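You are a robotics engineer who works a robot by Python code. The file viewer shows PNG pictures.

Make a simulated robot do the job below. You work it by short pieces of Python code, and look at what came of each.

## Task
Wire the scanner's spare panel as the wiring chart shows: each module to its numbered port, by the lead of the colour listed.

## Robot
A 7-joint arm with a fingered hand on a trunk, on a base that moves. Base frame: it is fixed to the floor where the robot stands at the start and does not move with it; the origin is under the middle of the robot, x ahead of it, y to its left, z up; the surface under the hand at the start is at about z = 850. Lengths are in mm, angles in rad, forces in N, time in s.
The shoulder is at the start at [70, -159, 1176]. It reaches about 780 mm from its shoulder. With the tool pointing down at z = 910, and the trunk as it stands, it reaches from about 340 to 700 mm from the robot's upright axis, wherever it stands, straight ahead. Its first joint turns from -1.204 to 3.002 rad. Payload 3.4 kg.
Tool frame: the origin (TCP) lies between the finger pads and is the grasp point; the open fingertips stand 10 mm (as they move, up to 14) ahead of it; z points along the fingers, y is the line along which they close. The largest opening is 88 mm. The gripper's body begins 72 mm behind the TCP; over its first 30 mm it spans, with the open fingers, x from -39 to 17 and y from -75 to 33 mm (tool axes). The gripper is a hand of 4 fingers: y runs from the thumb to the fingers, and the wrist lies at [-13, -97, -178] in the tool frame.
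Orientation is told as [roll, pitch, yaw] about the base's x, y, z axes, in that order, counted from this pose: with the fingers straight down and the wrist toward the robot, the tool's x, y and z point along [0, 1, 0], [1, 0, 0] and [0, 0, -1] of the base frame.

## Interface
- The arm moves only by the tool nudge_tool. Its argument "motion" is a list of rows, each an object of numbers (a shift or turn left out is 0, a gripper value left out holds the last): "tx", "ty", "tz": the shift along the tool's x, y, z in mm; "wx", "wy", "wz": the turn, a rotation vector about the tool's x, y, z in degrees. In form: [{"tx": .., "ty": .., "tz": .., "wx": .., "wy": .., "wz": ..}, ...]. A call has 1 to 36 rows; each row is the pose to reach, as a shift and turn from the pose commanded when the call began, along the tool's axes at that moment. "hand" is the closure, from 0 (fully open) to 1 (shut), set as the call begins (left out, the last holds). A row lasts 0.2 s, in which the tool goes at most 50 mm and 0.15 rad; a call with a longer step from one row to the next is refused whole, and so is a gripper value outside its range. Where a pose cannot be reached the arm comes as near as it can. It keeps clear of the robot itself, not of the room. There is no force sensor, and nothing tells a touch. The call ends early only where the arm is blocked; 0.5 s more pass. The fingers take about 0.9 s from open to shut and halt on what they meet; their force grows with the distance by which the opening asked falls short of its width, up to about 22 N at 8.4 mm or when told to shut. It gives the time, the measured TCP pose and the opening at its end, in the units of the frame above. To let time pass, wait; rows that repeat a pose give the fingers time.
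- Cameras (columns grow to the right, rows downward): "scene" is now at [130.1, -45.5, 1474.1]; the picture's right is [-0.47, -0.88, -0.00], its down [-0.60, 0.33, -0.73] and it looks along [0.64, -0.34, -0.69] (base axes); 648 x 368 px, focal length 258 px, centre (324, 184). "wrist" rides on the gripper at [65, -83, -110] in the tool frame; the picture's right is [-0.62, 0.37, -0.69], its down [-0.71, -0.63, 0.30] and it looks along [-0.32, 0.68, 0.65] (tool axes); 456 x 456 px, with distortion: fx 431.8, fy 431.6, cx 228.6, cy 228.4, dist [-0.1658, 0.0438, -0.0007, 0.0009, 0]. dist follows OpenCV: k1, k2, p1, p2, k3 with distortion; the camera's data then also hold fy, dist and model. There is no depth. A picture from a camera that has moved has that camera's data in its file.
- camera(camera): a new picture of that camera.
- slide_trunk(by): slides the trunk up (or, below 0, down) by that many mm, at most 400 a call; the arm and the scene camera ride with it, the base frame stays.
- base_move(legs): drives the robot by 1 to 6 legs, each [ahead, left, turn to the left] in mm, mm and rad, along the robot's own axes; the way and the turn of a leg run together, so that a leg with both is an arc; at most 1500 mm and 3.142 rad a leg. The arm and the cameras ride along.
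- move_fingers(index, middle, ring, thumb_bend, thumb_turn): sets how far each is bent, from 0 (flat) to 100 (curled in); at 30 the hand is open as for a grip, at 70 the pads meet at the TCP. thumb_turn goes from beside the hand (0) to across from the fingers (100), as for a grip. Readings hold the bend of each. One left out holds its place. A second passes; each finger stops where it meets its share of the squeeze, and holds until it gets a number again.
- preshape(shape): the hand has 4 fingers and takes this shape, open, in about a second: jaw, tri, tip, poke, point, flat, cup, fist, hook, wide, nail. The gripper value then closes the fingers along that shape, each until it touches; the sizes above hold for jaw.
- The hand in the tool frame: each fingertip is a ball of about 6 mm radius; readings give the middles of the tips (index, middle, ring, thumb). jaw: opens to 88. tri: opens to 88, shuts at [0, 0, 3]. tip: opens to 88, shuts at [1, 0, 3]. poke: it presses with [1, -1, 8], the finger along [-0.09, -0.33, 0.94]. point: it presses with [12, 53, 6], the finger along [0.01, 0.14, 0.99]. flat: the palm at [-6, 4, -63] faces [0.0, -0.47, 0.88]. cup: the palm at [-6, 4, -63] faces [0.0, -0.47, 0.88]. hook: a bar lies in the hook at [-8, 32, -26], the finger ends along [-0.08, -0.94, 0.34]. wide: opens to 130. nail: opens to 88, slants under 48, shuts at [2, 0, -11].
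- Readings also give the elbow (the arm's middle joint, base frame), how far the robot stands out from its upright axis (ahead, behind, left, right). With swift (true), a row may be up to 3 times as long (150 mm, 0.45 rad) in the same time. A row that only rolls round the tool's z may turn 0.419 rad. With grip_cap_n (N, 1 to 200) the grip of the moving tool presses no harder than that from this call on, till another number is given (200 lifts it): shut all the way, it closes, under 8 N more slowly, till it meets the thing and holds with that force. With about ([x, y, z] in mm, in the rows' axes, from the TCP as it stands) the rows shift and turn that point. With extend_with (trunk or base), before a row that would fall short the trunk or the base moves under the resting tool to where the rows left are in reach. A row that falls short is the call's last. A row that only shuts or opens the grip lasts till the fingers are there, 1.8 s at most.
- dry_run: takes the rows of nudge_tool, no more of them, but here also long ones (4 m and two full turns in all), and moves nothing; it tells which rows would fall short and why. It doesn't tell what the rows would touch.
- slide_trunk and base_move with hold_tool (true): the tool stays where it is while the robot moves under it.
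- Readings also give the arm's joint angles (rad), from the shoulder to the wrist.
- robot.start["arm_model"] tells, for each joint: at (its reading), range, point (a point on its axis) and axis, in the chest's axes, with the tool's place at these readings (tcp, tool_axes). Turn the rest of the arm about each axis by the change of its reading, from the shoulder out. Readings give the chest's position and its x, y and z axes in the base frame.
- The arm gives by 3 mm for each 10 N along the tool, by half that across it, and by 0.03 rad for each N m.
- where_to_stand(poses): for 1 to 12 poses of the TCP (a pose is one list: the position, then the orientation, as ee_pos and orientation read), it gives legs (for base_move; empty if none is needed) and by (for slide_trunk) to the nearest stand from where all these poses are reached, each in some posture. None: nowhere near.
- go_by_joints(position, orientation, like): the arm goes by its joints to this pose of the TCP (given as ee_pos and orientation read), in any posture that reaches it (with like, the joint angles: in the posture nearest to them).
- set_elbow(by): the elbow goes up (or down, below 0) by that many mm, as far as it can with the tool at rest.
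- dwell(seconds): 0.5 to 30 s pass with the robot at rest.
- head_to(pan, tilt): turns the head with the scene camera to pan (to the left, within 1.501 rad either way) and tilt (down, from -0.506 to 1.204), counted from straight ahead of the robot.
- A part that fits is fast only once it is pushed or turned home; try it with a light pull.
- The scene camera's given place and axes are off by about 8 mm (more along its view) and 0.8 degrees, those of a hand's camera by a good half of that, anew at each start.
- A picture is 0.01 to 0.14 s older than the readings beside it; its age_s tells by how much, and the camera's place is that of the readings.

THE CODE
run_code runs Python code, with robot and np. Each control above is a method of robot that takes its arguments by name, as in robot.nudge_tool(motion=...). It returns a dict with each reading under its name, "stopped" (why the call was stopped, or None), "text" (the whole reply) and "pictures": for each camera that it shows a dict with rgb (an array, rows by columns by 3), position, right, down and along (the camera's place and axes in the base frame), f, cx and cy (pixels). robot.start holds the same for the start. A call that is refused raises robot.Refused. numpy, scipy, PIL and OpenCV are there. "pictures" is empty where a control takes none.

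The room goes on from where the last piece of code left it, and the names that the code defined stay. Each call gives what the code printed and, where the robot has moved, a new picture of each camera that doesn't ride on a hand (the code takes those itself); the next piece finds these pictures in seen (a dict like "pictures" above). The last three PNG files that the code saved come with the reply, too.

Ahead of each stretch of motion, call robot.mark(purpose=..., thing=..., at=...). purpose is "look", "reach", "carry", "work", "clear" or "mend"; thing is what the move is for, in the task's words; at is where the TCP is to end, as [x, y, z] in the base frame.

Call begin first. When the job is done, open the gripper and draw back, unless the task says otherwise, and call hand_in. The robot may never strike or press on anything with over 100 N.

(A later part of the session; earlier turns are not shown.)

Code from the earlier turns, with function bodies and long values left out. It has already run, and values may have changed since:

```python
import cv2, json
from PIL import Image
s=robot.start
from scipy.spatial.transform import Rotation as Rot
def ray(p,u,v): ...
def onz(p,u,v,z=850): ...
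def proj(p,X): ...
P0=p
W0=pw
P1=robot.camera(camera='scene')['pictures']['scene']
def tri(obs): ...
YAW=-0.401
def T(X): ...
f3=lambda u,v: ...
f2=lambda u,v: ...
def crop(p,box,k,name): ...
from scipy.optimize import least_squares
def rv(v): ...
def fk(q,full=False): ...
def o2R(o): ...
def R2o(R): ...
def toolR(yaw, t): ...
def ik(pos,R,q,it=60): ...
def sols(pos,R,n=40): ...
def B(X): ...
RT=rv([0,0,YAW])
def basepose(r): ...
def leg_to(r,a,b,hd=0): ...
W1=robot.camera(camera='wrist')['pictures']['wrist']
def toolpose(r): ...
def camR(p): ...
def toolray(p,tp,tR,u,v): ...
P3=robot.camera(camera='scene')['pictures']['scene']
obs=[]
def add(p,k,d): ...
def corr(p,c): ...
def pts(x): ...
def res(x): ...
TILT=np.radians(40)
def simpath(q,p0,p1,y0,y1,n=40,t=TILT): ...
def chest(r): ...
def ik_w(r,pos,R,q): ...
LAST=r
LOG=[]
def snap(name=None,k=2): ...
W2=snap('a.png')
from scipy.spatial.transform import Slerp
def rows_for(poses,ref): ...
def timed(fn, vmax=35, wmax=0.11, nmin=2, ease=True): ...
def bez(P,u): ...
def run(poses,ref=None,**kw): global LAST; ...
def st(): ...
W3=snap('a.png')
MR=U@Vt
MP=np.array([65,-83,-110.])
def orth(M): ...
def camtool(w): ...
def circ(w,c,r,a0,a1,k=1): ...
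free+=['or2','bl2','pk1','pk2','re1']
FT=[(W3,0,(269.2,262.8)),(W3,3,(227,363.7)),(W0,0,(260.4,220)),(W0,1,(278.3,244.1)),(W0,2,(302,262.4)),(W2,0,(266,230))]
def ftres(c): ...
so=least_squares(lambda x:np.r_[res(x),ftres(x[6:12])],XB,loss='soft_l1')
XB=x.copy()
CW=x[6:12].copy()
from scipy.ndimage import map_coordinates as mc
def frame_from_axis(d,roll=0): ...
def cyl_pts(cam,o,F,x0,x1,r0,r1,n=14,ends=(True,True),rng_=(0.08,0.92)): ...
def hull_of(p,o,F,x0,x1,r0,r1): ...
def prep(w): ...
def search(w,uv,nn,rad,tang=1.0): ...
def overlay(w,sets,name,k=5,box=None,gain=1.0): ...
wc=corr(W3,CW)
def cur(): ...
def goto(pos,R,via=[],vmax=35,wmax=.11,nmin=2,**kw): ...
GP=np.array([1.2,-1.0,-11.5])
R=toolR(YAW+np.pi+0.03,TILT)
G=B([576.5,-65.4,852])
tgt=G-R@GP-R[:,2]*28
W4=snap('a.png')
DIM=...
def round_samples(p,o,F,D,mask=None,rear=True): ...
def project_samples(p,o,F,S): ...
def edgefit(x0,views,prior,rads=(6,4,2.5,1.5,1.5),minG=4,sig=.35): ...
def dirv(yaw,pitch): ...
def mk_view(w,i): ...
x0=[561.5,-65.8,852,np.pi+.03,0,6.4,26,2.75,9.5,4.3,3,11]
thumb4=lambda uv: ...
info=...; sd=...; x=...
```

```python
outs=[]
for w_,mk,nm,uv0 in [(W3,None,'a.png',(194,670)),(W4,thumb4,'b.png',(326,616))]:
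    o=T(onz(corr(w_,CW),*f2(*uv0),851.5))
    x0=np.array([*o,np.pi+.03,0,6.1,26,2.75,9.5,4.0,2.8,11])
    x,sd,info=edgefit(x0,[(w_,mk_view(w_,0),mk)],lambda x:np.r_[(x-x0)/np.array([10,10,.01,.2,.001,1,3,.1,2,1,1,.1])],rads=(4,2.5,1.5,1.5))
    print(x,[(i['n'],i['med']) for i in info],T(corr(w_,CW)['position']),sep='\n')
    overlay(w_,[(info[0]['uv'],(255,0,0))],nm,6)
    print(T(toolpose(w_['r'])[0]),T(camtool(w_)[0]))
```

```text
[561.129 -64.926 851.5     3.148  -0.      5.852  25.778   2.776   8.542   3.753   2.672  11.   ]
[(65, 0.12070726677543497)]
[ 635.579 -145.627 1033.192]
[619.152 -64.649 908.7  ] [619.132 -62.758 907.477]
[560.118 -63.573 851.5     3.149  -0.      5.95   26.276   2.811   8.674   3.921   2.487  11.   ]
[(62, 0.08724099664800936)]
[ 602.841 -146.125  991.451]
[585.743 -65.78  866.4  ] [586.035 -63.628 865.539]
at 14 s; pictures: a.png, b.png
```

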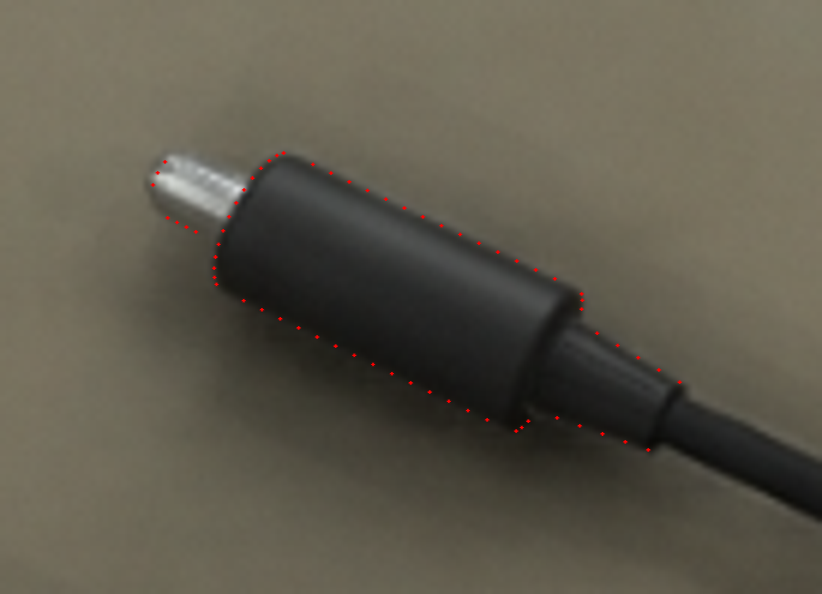

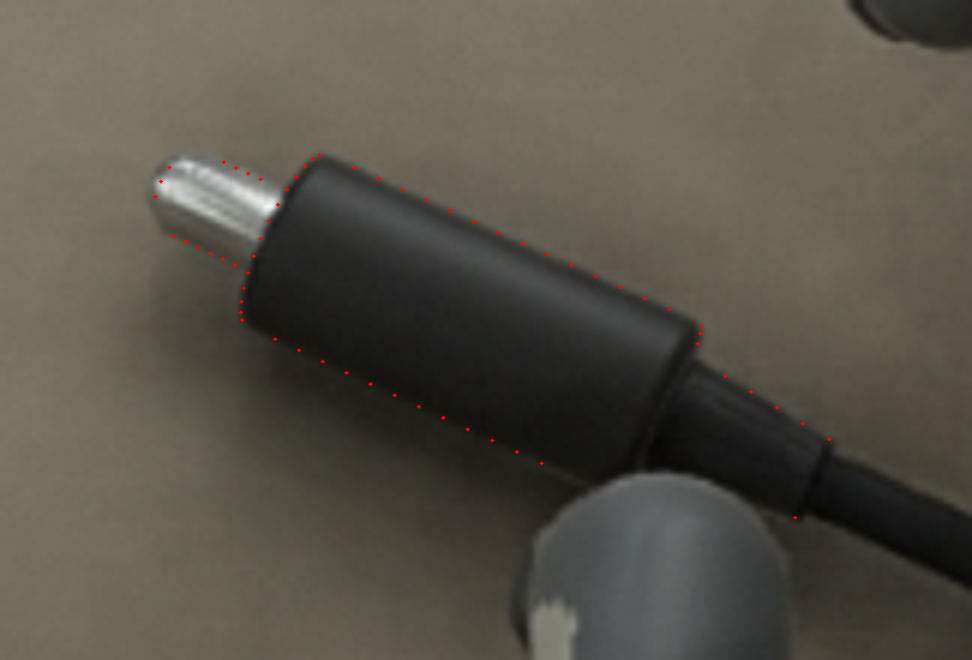

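```python
add(W4,2,dict(bl1=(726,33),bl2=(713,55),pk1=(716,87),pk2=(733,118),re1=(673,158),re2=(696,207),bk1=(385,641),bk2=(259,853)))
FT=[(W4,0,(271.8,259)),(W4,3,(223,367.5)),(W0,0,(260.4,220)),(W0,1,(278.3,244.1)),(W0,2,(302,262.4)),(W2,0,(266,230))]
pics=[P0,P1,P3,W0,W1,W2,W3,W4];n0=len(XB)
def res2(x):
    D=pts(x[:n0]);e=[];pn=x[n0:].reshape(-1,6)
    for i,p_ in enumerate(pics):
        c=corr(corr(p_,pn[i]),x[6:12] if 'dist' in p_ else x[:6]);ob=[o for o in obs if o[0] is p_]
        e.append(((proj(c,np.array([B(D[o[1]]) for o in ob]))-np.array([o[2:] for o in ob]))/(.35 if 'dist' not in p_ else .6)).ravel())
    return np.r_[np.concatenate(e),x[:3]/8,x[3:6]/.012,x[6:9]/3,x[9:12]/.006,(pn/np.array([.9,.9,.9,.002,.002,.002])).ravel(),ftres(x[6:12])]
so=least_squares(res2,np.r_[XB,np.zeros(6*len(pics))],loss='soft_l1',x_scale='jac');x=so.x
sd=np.sqrt(np.diag(np.linalg.inv(so.jac.T@so.jac)))
print(x[:12],sd[:12],x[12:24],sd[12:24],ftres(x[6:12])*1.5,x[n0:].reshape(-1,6),np.sqrt(np.mean(so.fun**2)),sep='\n');XB=x[:n0].copy()
CW=x[6:12].copy();CS=x[:6].copy()
for n in free:print(n,pts(XB)[n].round(1),end='; ')
c4=corr(corr(W4,x[-6:]),CW);print('\ncam above plug centre',c4['position'][2]-pts(XB)['bk1'][2])
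```

```text
[ -3.48    8.439 -20.214   0.005   0.006  -0.001  -5.5    -2.273  -0.218   0.002   0.002  -0.006]
[1.828 2.151 1.979 0.003 0.003 0.002 0.634 0.6   1.263 0.003 0.003 0.003]
[ 912.116 -167.042  847.09     0.002   54.568   46.822   80.71    -1.113  181.455  261.038  393.194   53.417]
[2.012 1.473 1.688 0.003 0.218 0.627 0.31  1.383 1.052 1.038 1.56  1.082]
[ 0.616 -1.267 -2.615  1.647  0.961 -0.324 -0.944 -2.269  0.675  0.385  0.431  1.409]
[[ 0.219 -0.124 -0.305 -0.001 -0.    -0.   ]
 [-0.068  0.058  0.038  0.001  0.     0.   ]
 [-0.189  0.14   0.159  0.     0.    -0.   ]
 [-0.144  0.717  0.121 -0.003 -0.001 -0.   ]
 [-0.162  0.037  0.94  -0.001  0.    -0.001]
 [ 0.146 -1.442  0.116  0.003 -0.001 -0.001]
 [ 0.026 -0.653 -0.467  0.001 -0.     0.   ]
 [ 0.04   0.324  0.055  0.     0.002  0.001]]
0.7758390987504583
tFL [486.6 484.1 847.1]; tBL [1164.7  482.9  847.1]; tBR [1165.  -816.9  847.1]; bk1 [574.  -65.1 854.1]; bk2 [ 574.  -109.6  854.1]; wh2 [ 528.8 -400.8  854.1]; ye1 [ 549.2 -440.6  854.1]; pu1 [ 624.2 -508.6  854.1]; pu2 [ 624.8 -552.3  854.1]; gr1 [ 551.5 -533.7  854.1]; gr2 [ 551.2 -578.2  854.1]; or1 [665.9 430.8 854.1]; bl1 [568.8 371.9 854.1]; re2 [592.4 144.9 854.1]; or2 [668.7 386.6 854.1]; bl2 [568.  326.7 854.1]; pk1 [577.8 276.7 854.1]; pk2 [590.9 241.6 854.1]; re1 [576.4 180.5 854.1]; 
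cam above plug centre 138.23105601919895
at 14 s; pictures: none, as the robot has not moved
```

```python
DIM['barrel'].update(rb=5.9,lb=26,rp=2.75,lp=8.8,rs0=3.85,rs1=2.55)
def fit_on_table(w,kind,uv0,yaw0,z=853.3,sz=1.5,mask=None,name=None,rads=(6,4,2.5,1.5,1.5)):
    p=corr(w,CW);o=T(onz(p,*uv0,z));x0=np.array([*o,yaw0,0])
    def fn(x):
        o=B(x[:3]);F=frame_from_axis(dirv(YAW+x[3],x[4]));return p,o,F,round_samples(p,o,F,DIM[kind])
    x,sd,info=edgefit(x0,[(w,fn,mask)],lambda x:(x-x0)/np.array([10,10,sz,.3,.01]),rads=rads)
    if name:overlay(w,[(info[0]['uv'],(255,0,0))],name,5)
    print('plug',x,'n',info[0]['n'],'med',round(info[0]['med'],2));return x
x=fit_on_table(W4,'barrel',f2(326,616),np.pi,sz=.3,mask=thumb4)
d=dirv(YAW+x[3],0);G=B(x[:3])-d*15+[0,0,2.0]
GP=np.array([1.0,0,-11.0]);R=toolR(YAW+x[3],TILT);tgt=G-R@GP
r=goto(tgt,R,vmax=12);st()
W5=snap('a.png');print(T(cur()[0]),T(tgt),Rot.from_matrix(R.T@cur()[1]).as_rotvec(),LAST['fingertips'])
```

```text
plug [560.591 -64.706 853.467   3.141  -0.006] n 63 med 0.12
t 15.5 T [570.8 -64.9 849.9] ori [0.699, -0.008, 1.176] gap 35.3 tips [0.7, 24.6, -11.2] [0.9, -24.7, -10.8] q [1.655, 0.428, 0.689, 1.316, -0.126, -1.134, -1.3]
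[571.165 -63.14  848.898] [569.287 -64.707 846.398] [-0.003 -0.004 -0.011] [[0.7, 24.6, -11.2], [-6.6, -3.0, -38.9], [-21.2, -5.7, -47.8], [0.9, -24.7, -10.8]]
at 16 s; pictures: scene, a.png
```

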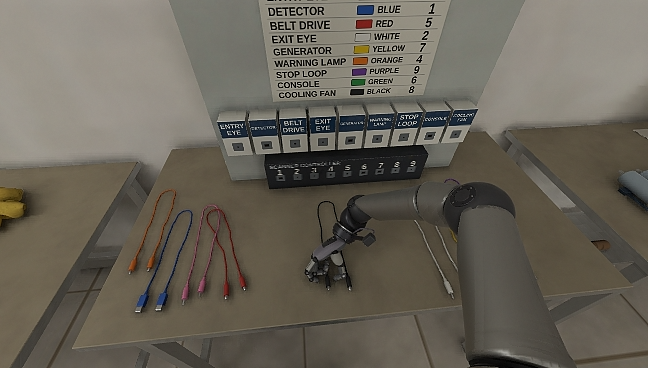

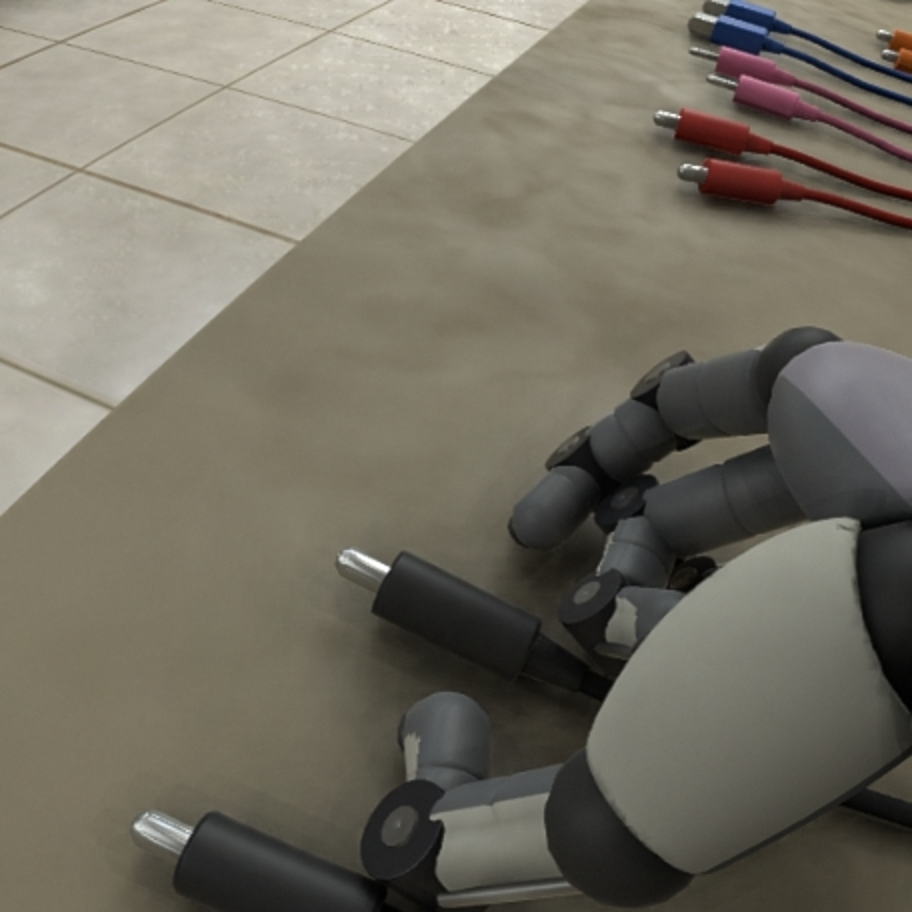

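```python
robot.mark(purpose='mend',thing='black lead, first plug',at=B([574,-64,852]).tolist())
TILT=np.radians(35)
R=toolR(YAW+np.pi,TILT)
r=goto(B([585,-64,880]),R,vmax=20);st()
r=robot.preshape(shape='tip');LAST=r;print(r['text'])
W6=snap('a.png')
```

```text
t 17.0 T [583.3 -66.6 878.1] ori [0.617, 0.009, 1.167] gap 35.3 tips [0.7, 24.6, -11.2] [0.9, -24.7, -10.8] q [1.768, 0.461, 0.679, 1.405, -0.15, -1.082, -1.269]
t: 17.9
ee_pos: [511.1, -289.0, 878.2]
orientation: [0.621, 0.008, 1.165]
finger_gap: 82.1
shape: tip
bend: [31.0, 93.0, 95.0, 34.0, 96.0]
fingertips: [[0.4, 49.5, 1.6], [-6.6, -3.0, -38.9], [-20.7, -6.4, -45.8], [0.5, -49.0, 2.1]]
joint angles: [1.768, 0.461, 0.679, 1.405, -0.148, -1.084, -1.269]
elbow: [356.3, -464.7, 1204.0]
trunk travel left (down, up): [-799.0, 41.0]
robot x, y, heading: [155.4, -94.1, -0.397]
stands out: [567.0, 241.0, 264.0, 345.0]
chest position: [157.2, -91.1, 1174.9]
chest axes: [[0.9216, -0.3881, -0.0009], [0.3881, 0.9216, 0.001], [0.0004, -0.0013, 1.0]]
head pan, tilt: [-0.101, 0.799]
at 18 s; pictures: scene, a.png
```

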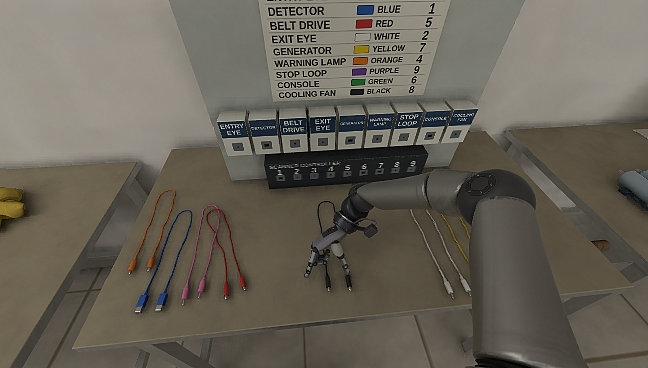

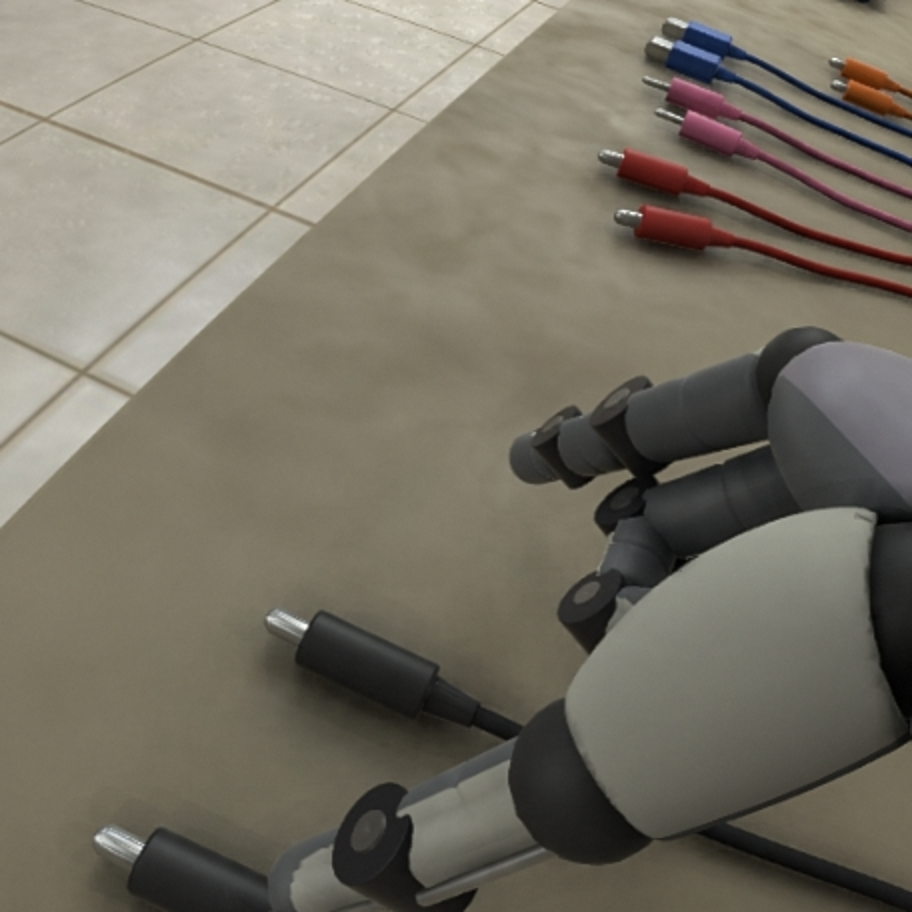

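```python
def step(CMD,ref,tgt):
    return CMD[0]+CMD[1]@(ref[1].T@(tgt[0]-ref[0])),CMD[1]@ref[1].T@tgt[1]
t40=np.radians(40)
CMD=(B([575,-64,1000]),toolR(YAW+np.pi,t40))
def cmp(w):
    a=camtool(w);b=toolpose(w['r'])
    print('cam-cmd',T(a[0]-CMD[0]),RT.T@Rot.from_matrix(a[1]@CMD[1].T).as_rotvec(),'ee-cmd',T(b[0]-CMD[0]),RT.T@Rot.from_matrix(b[1]@CMD[1].T).as_rotvec())
cmp(W2)
R_=toolR(YAW+np.pi,t40)
CMD=step(CMD,toolpose(W2['r']),(B([570,-64,853])-R_[:,2]*75,R_));cmp(W3)
CMD=step(CMD,camtool(W3),(B([587.99,-64.055,863.868]),toolR(YAW+np.pi+.03,t40)));cmp(W4)
CMD=step(CMD,camtool(W4),(B([569.287,-64.707,846.398]),toolR(YAW+3.141,t40)));cmp(W5)
CMD=step(CMD,camtool(W5),(B([585,-64,880]),toolR(YAW+np.pi,TILT)));cmp(W6)
print(T(CMD[0]))
x=fit_on_table(W6,'barrel',f2(312,640),np.pi,sz=3,name='a.png')
```

```text
cam-cmd [ 1.456  1.073 -1.544] [-0.003 -0.003 -0.003] ee-cmd [0.182 0.585 0.1  ] [-0.002 -0.003 -0.003]
cam-cmd [ 1.384  1.528 -2.741] [-0.     0.     0.004] ee-cmd [ 1.404 -0.364 -1.518] [-0.     0.002  0.003]
cam-cmd [-0.587  1.814 -1.055] [ 0.001 -0.003 -0.003] ee-cmd [-0.879 -0.337 -0.194] [ 0.002 -0.003 -0.004]
cam-cmd [1.352 3.445 1.388] [ 0.01  -0.007  0.004] ee-cmd [1.016 1.652 2.39 ] [ 0.009 -0.002  0.004]
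cam-cmd [ 0.329  1.296 -1.524] [0.001 0.002 0.002] ee-cmd [-0.501  0.602 -0.322] [ 0.003  0.003 -0.001]
[583.864 -67.173 878.522]
plug [557.38  -66.48  852.517   3.147  -0.006] n 69 med 0.13
at 18 s; pictures: a.png
```

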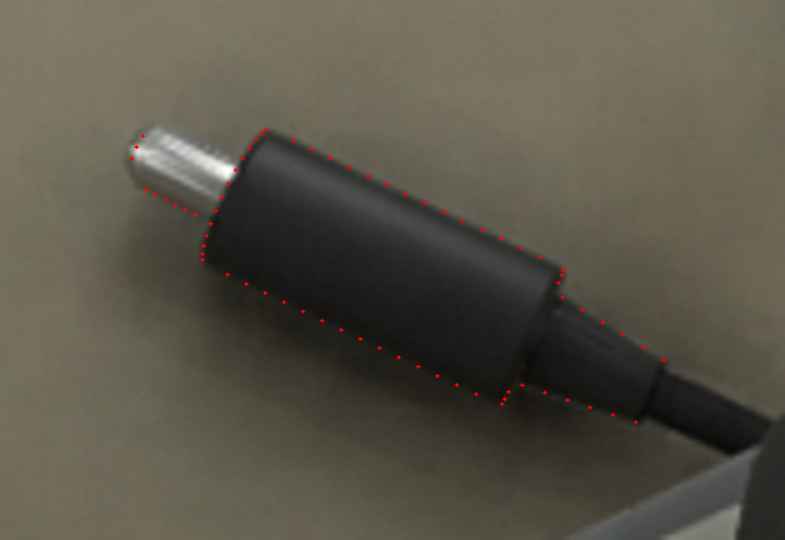

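```python
def blend(a,b,k):
    return a[0]*(1-k)+b[0]*k, a[1]@rv(k*Rot.from_matrix(a[1].T@b[1]).as_rotvec())
def camat(w,tool,cw=None):
    q={k:w[k] for k in ('f','fy','cx','cy','dist')};q['position']=tool[0]+tool[1]@MP;q['right'],q['down'],q['along']=(tool[1]@MR).T
    return corr(q,CW if cw is None else cw)
def snap(name=None,k=2):
    w=robot.camera(camera='wrist')['pictures']['wrist'];w['r']=LAST;w['cmd']=CMD;w['tool']=blend(CMD,toolpose(LAST),.4);LOG.append(w)
    if name: crop(w,(0,0,456,456),k,name)
    return w
def run(poses,**kw):
    global LAST,CMD
    r=robot.nudge_tool(motion=rows_for(poses,CMD),**kw);LAST=r;CMD=poses[-1]
    if r['stopped'] or 'short' in r['text']:print('STOPPED',r['stopped'],r['text'])
    return r
def path(pos,R,via=[],vmax=35,wmax=.11,nmin=2,start=None):
    p0,Ra=start or CMD;sl=Slerp([0,1],Rot.from_matrix([Ra,R]))
    return timed(lambda u:(bez([p0,*via,pos],u),sl(u).as_matrix()),vmax,wmax,nmin)
def goto(pos,R,via=[],vmax=35,wmax=.11,nmin=2,**kw): return run(path(pos,R,via,vmax,wmax,nmin),**kw)
def st():
    r=LAST;b=toolpose(r)
    print('t',r['t'],'cmd',T(CMD[0]).round(1),'ee-cmd',T(b[0]-CMD[0]).round(1),(RT.T@Rot.from_matrix(b[1]@CMD[1].T).as_rotvec()).round(3),'gap',r['finger_gap'],'tips',r['fingertips'][0],r['fingertips'][3],'q',np.round(r['joint angles'],2))
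ZP=854.5
def fit_on_table(w,kind,uv0,yaw0,z=None,sz=1.0,mask=None,name=None,rads=(6,4,2.5,1.5,1.5)):
    p=camat(w,w['tool']);o=T(onz(p,*uv0,z or ZP));x0=np.array([*o,yaw0,0])
    def fn(x):
        o=B(x[:3]);F=frame_from_axis(dirv(YAW+x[3],x[4]));return p,o,F,round_samples(p,o,F,DIM[kind])
    x,sd,info=edgefit(x0,[(w,fn,mask)],lambda x:(x-x0)/np.array([10,10,sz,.3,.01]),rads=rads)
    if name:overlay(w,[(info[0]['uv'],(255,0,0))],name,4)
    print('plug',x,'n',info[0]['n'],'med',round(info[0]['med'],2));return x
W6['cmd']=CMD;W6['tool']=blend(CMD,toolpose(LAST),.4)
x=fit_on_table(W6,'barrel',f2(312,640),np.pi,sz=.3)
robot.mark(purpose='reach',thing='black lead, first plug',at=B([572,-67,858]).tolist())
GP=np.array([1.0,0,6.0]);d=dirv(YAW+x[3],0);G=B(x[:3])-d*15;R=toolR(YAW+x[3],TILT)
r=goto(G+[0,0,10]-R@GP,R,vmax=10,nmin=4,hand=0.66);st()
W7=snap('a.png')
```

```text
plug [556.953 -67.734 854.366   3.146  -0.003] n 69 med 0.14
t 19.3 cmd [576.2 -67.6 868.7] ee-cmd [ 1.1 -0.3  0.1] [ 0.001  0.    -0.   ] gap 28.9 tips [-0.2, 18.7, 3.6] [-0.3, -20.1, 2.2] q [ 1.75  0.47  0.68  1.43 -0.16 -1.05 -1.29]
at 19 s; pictures: scene, a.png
```

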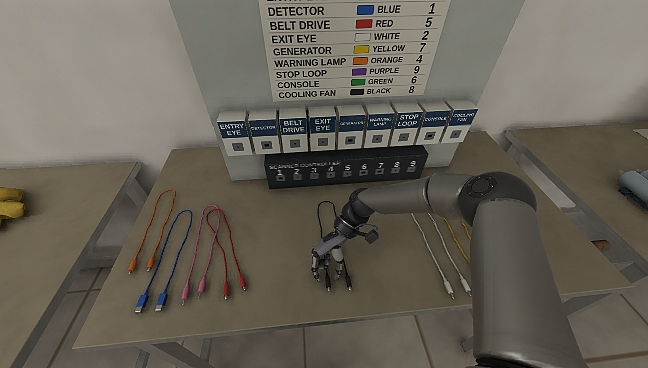

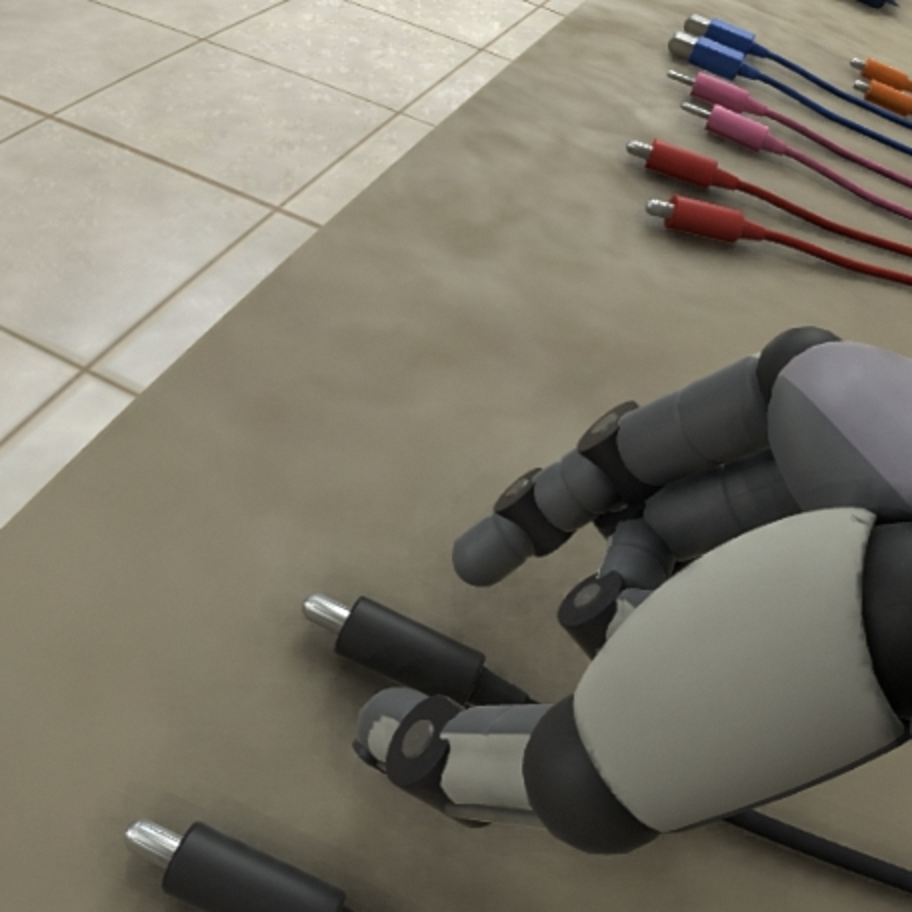

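```python
def handmask(w,extra=0):
    # True where free of the index and thumb
    p=camat(w,(np.zeros(3),np.eye(3)));ft=np.array(w['r']['fingertips'])
    segs=[(ft[0],ft[0]+[1,8,-30],6.8),(ft[3],ft[3]+[0,-6,-16],8.0),(ft[3]+[0,-6,-16],np.array([0,-32,-45]),9.5)]
    C=[];Rr=[]
    for a,b,r_ in segs:
        for u in np.linspace(0,1,8):
            X=a+(b-a)*u;C.append(proj(p,X)[0]);Rr.append(431*(r_+extra)/np.linalg.norm(X-p['position'])+1.5)
    C=np.array(C);Rr=np.array(Rr)
    return lambda uv:(np.linalg.norm(uv[:,None]-C[None],axis=2)>Rr[None]).all(1)
x=fit_on_table(W7,'barrel',f2(350,626),np.pi,sz=3,mask=handmask(W7))
x=fit_on_table(W7,'barrel',f2(350,626),np.pi,sz=.3,mask=handmask(W7))
GP=np.array([0,-0.5,3.0]);d=dirv(YAW+x[3],0);G=B(x[:3])-d*15;R=toolR(YAW+x[3],TILT)
r=goto(G+[0,0,.8]-R@GP,R,vmax=6,nmin=3);st()
W8=snap('a.png')
x=fit_on_table(W8,'barrel',proj(camat(W8,W8['tool']),B(x[:3]))[0],np.pi,sz=3,mask=handmask(W8),name='b.png')
print('grip pt in tool',W8['tool'][1].T@(B(x[:3])-d*15-W8['tool'][0]))
```

```text
plug [557.377 -67.733 854.534   3.144  -0.002] n 54 med 0.13
plug [557.364 -67.707 854.491   3.144  -0.002] n 54 med 0.13
t 20.4 cmd [574.1 -67.2 857.7] ee-cmd [-0.3 -0.6  1.8] [ 0.001  0.    -0.   ] gap 31.5 tips [-0.2, 20.4, 3.2] [1.6, -22.2, 2.0] q [ 1.73  0.47  0.68  1.42 -0.16 -1.04 -1.31]
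plug [556.481 -66.642 852.734   3.159   0.   ] n 67 med 0.24
grip pt in tool [-1.258  0.786  6.096]
at 20 s; pictures: scene, a.png, b.png
```

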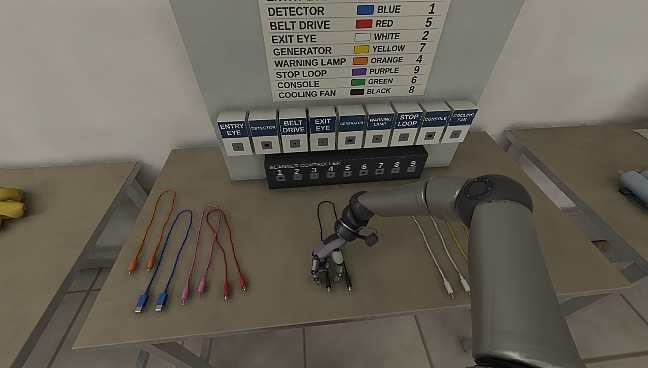

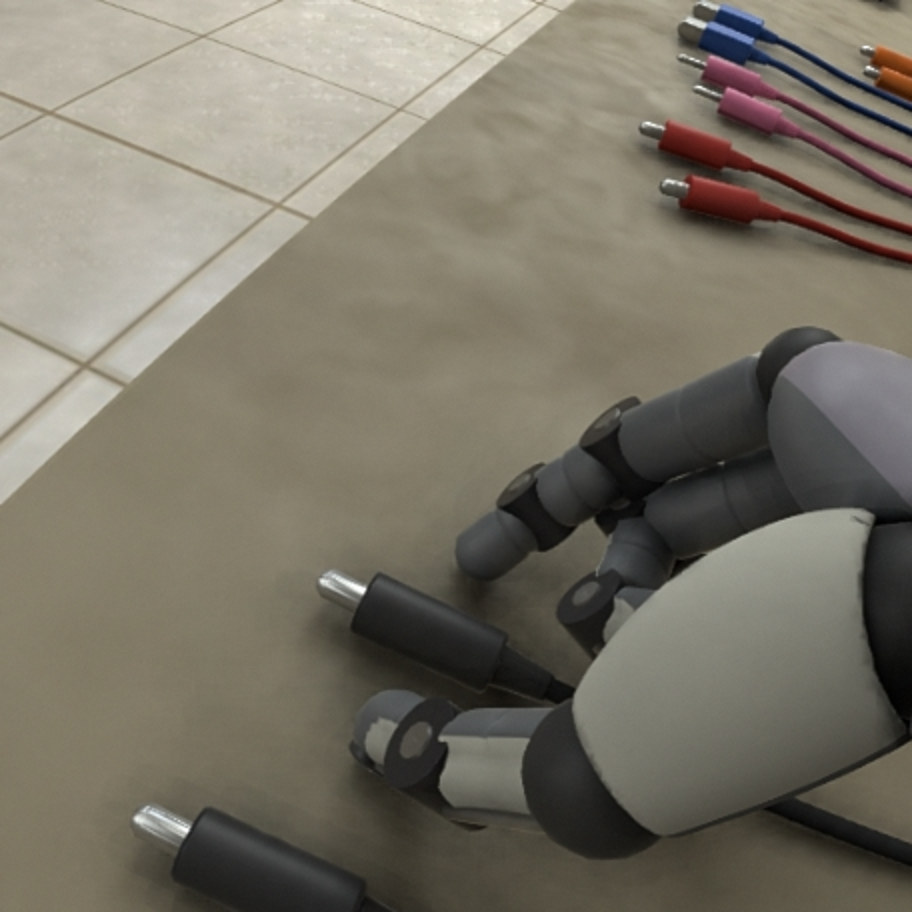

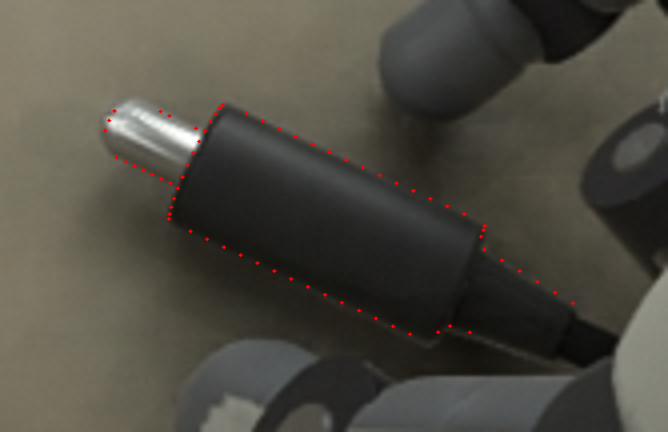

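```python
r=run([CMD],hand=1.0);st();print(r['bend'])
W9=snap('a.png')
robot.mark(purpose='carry',thing='black lead, first plug to port 8',at=B([890,-331,897]).tolist())
r=goto(CMD[0]+[0,0,25],CMD[1],vmax=9);st()
W10=snap('b.png')
```

```text
t 21.2 cmd [574.1 -67.2 857.7] ee-cmd [0.1 0.3 2.4] [ 0.003  0.    -0.   ] gap 17.5 tips [-0.2, 15.6, 3.6] [1.3, -14.9, 1.6] q [ 1.73  0.47  0.68  1.42 -0.16 -1.04 -1.31]
[61.0, 93.0, 95.0, 62.0, 100.0]
t 22.9 cmd [574.1 -67.2 882.7] ee-cmd [ 0.   0.1 -0.3] [0.001 0.    0.002] gap 7.0 tips [1.1, 7.7, 3.3] [1.6, -11.3, 2.4] q [ 1.8   0.49  0.67  1.48 -0.16 -1.05 -1.27]
at 23 s; pictures: scene, a.png, b.png
```

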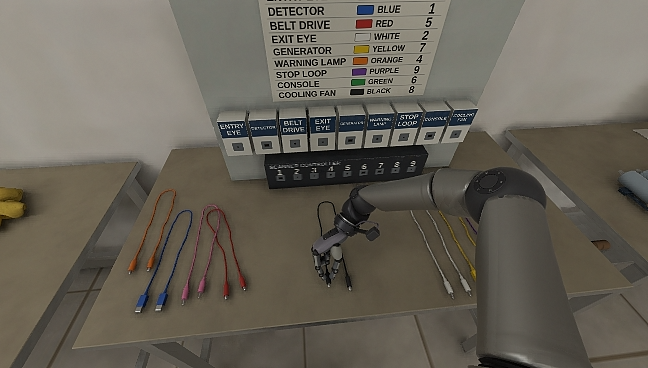

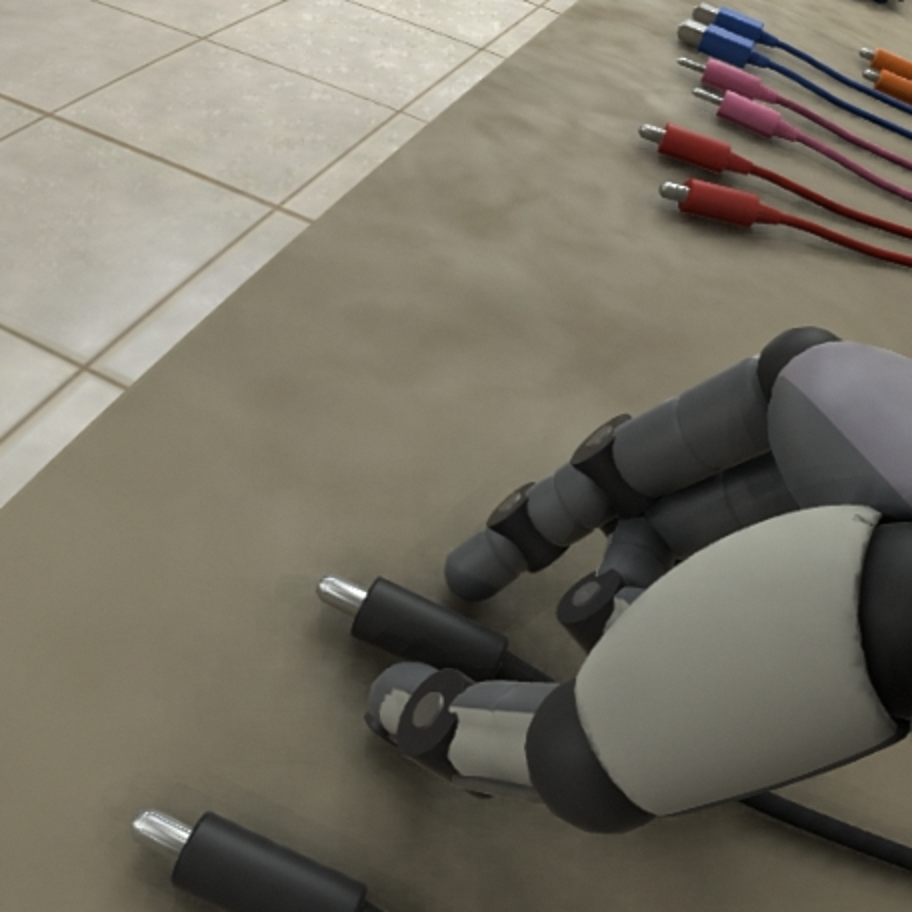

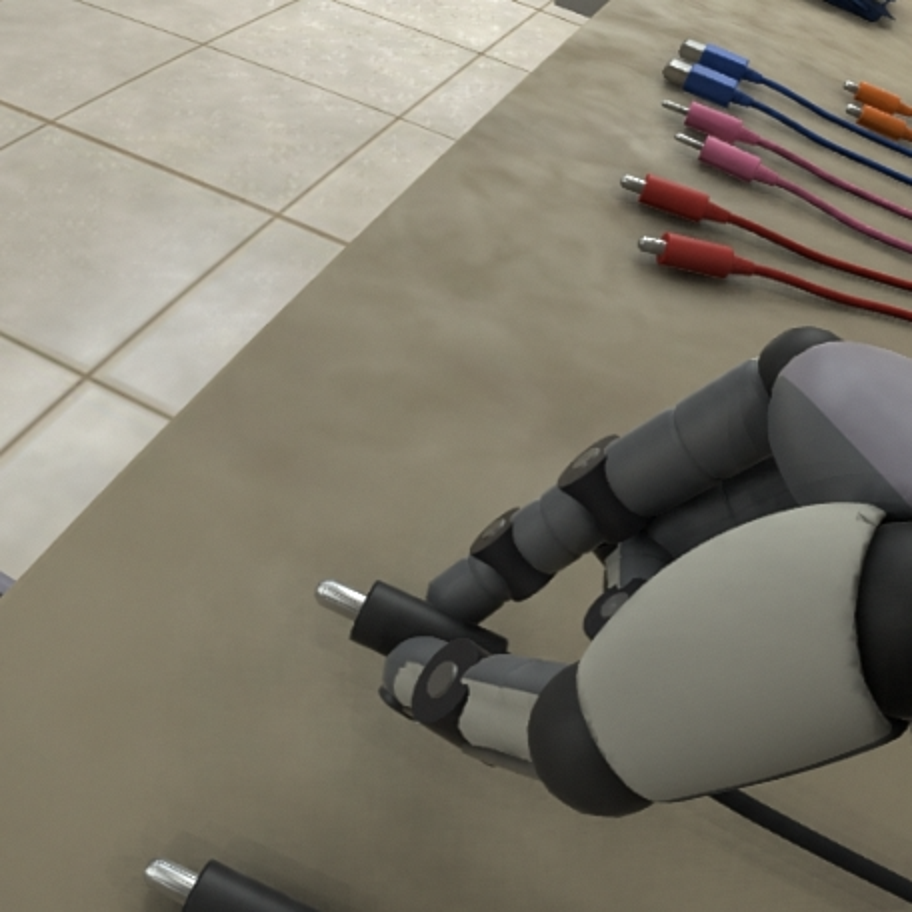

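```python
def dtool(yw,pt):
    # plug axis in the tool frame: pt = lean from tool x toward tool z, yw = toward tool y
    return np.array([np.cos(pt)*np.cos(yw),np.sin(yw),np.sin(pt)*np.cos(yw)])
def Ftool(yw,pt,roll=0):
    d=dtool(yw,pt);y=np.array([0,-1.,0]);y-=d*(d@y);y/=np.linalg.norm(y)
    return np.stack([d,y,np.cross(d,y)],1)@rv([roll,0,0])
I3=(np.zeros(3),np.eye(3))
def fit_held(w,kind,x0=None,name=None,rads=(5,3,2,1.5,1.5),sy=.5,sa=.05):
    p=camat(w,I3);ft=np.array(w['r']['fingertips']);mid=(ft[0]+ft[3])/2+[0,.3,0]
    if x0 is None:x0=np.r_[mid+dtool(0,TILT)*15,0,TILT]
    def fn(x):
        F=Ftool(x[3],x[4]);return p,x[:3],F,round_samples(p,x[:3],F,DIM[kind])
    def prior(x):
        F=Ftool(x[3],x[4]);e=F.T@(mid-x[:3]);return np.array([(e[0]+15)/5,e[1]/sy,e[2]/2.,x[3]/sa,(x[4]-TILT)/(2*sa)])
    x,sd,info=edgefit(x0,[(w,fn,handmask(w))],prior,rads=rads)
    F=Ftool(x[3],x[4])
    print('held',x[:3].round(2),'yaw,pitch deg',np.degrees([x[3],x[4]-TILT]).round(1),'sd',sd[:3].round(2),np.degrees(sd[3:]).round(1),'grip in plug',(F.T@(mid-x[:3])).round(1),'n',info[0]['n'],'med',round(info[0]['med'],2))
    if name:overlay(w,[(info[0]['uv'],(255,0,0))],name,6,gain=1.3)
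    return x
H=fit_held(W10,'barrel',name='a.png')
def carry_path(p1,yaw0,yaw1,lift=60,start=None,t0=None,t1=None,vmax=40,wmax=.135,via=None):
    p0,Ra=start or CMD;t0=TILT if t0 is None else t0;t1=TILT if t1 is None else t1
    E=toolR(yaw0,t0).T@Ra;ev=Rot.from_matrix(E).as_rotvec()
    zt=max(p0[2],p1[2])+lift
    P=[p0]+(via if via is not None else [np.r_[(p0*.85+p1*.15)[:2],zt],np.r_[(p0*.25+p1*.75)[:2],zt]])+[p1]
    return timed(lambda u:(bez(P,u),toolR(yaw0+(yaw1-yaw0)*u,t0+(t1-t0)*u)@rv(ev*(1-u))),vmax,wmax)
ps=carry_path(B([815,-331,915]),YAW+np.pi,YAW,lift=50)
print(len(ps));print(robot.dry_run(motion=rows_for(ps,CMD))['text'])
q=np.array(LAST['joint angles'])
for p_,R_ in ps:
    q,e=ik_w(LAST,p_,R_,q)
print(q)
```

```text
held [11.11 -1.78 12.88] yaw,pitch deg [-0.9  0.1] sd [0.3  0.39 0.56] [0.7 1. ] grip in plug [-13.8  -0.1   2.6] n 37 med 0.12
26
would fall short: row 26 (row 26: the arm is stretched; short by 4.0 mm and 4.52 rad; another posture of the arm reaches the last pose; with extend_with the robot looks for a place from which the rows are in reach)
fingertips at the last pose, as now bent (base frame): [[621.0, -631.0, 913.0], [592.0, -608.0, 950.0], [580.0, -600.0, 946.0], [628.0, -614.0, 914.0]]
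[ 1.959  0.509  0.437  1.417  1.109  0.951 -0.16 ]
at 23 s; pictures: scene, a.png
```

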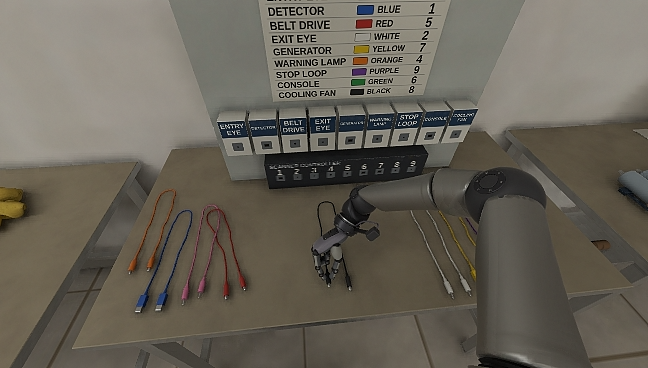

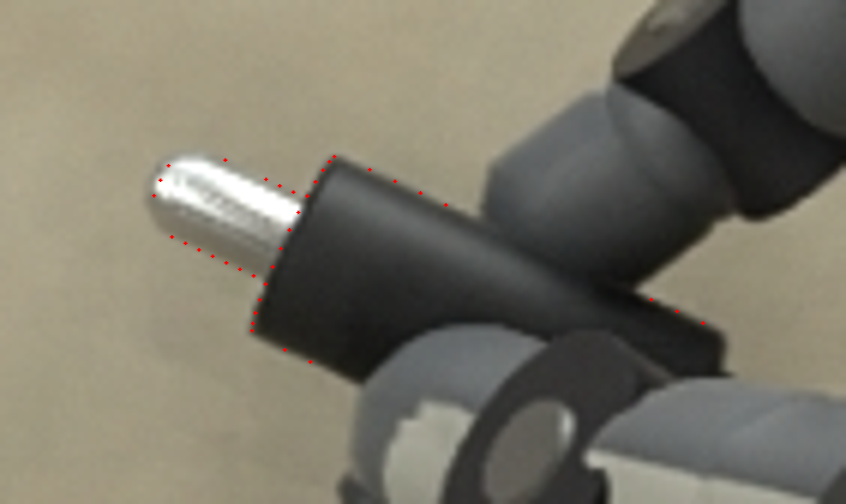

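```python
def rows_for(poses,ref):
    p0,R0_=ref;rows=[];prev=np.zeros(3)
    for p_,R_ in poses:
        d=R0_.T@(p_-p0);w=Rot.from_matrix(R0_.T@R_).as_rotvec();n=np.linalg.norm(w)
        if n>1:
            alt=w/n*(n-2*np.pi)
            if np.linalg.norm(alt-prev)<np.linalg.norm(w-prev):w=alt
        prev=w;w=np.degrees(w)
        rows.append(dict(tx=float(d[0]),ty=float(d[1]),tz=float(d[2]),wx=float(w[0]),wy=float(w[1]),wz=float(w[2])))
    return rows
dr=robot.dry_run(motion=rows_for(ps,CMD))['text'];print(dr)
if 'would fall short' not in dr:
    r=run(ps);st();W11=snap('a.png')
```

```text
every row is in reach
fingertips at the last pose, as now bent (base frame): [[621.0, -631.0, 913.0], [592.0, -608.0, 950.0], [580.0, -600.0, 946.0], [628.0, -614.0, 914.0]]
t 28.6 cmd [ 815. -331.  915.] ee-cmd [ 2.1  0.6 -1.1] [ 0.003 -0.003  0.003] gap 6.0 tips [0.3, 7.3, 2.8] [0.0, -9.4, 1.9] q [ 1.95  0.52  0.45  1.42  1.09  0.96 -0.15]
at 29 s; pictures: scene, a.png
```

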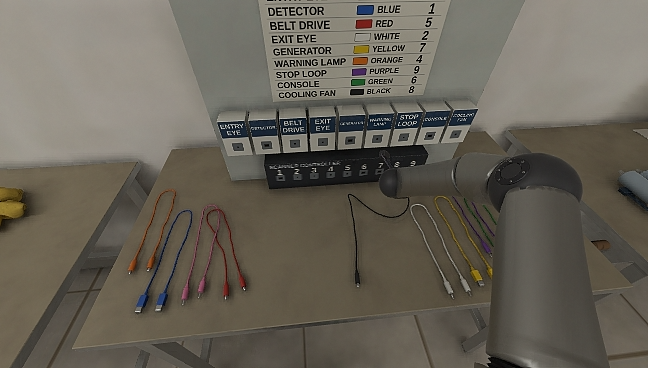

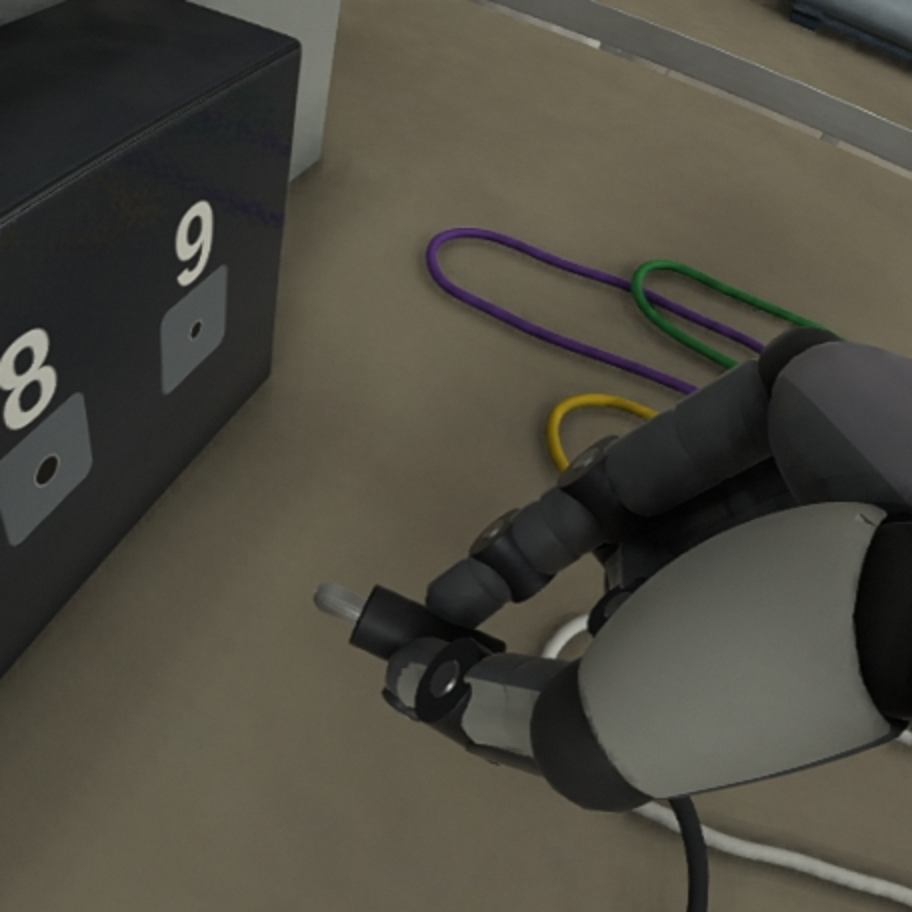

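```python
H2=fit_held(W11,'barrel',H,name='b.png')
Image.fromarray(np.clip(W11['rgb']*1.8,0,255).astype(np.uint8)).crop((0,90,150,290)).resize((900,1200),Image.BICUBIC).save('a.png')
p=camat(W11,W11['tool'])
def ona(p,u,v,a):
    o,d=ray(p,u,v);o=T(o);d=T(d);return o+d*(a-o[0])/d[0]
for n,uv in dict(p8=(46,469),p9=(195,329),tr=(300,44),br=(271,375),c9a=(227,264),c9b=(224,340),c9c=(164,397),c9d=(160,320),c8a=(84,391),c8b=(92,467),c8c=(11,549)).items():print(n,ona(p,*f2(*uv),912).round(1))
```

```text
held [10.27 -1.68 14.24] yaw,pitch deg [-2.2 -2. ] sd [0.31 0.39 0.57] [0.7 1.1] grip in plug [-15.   -0.3   4.5] n 38 med 0.12
p8 [ 912.  -336.4  890.5]
p9 [ 912.  -394.3  890.2]
tr [ 912.  -437.1  954.1]
br [ 912.  -439.2  838.9]
c9a [ 912.  -408.8  902.7]
c9b [ 912.  -408.8  876.1]
c9c [ 912.  -380.1  876.8]
c9d [ 912.  -379.6  903.3]
c8a [ 912.  -351.4  902.3]
c8b [ 912.  -350.5  877.4]
c8c [ 912.  -321.8  877.6]
at 29 s; pictures: b.png, a.png
```

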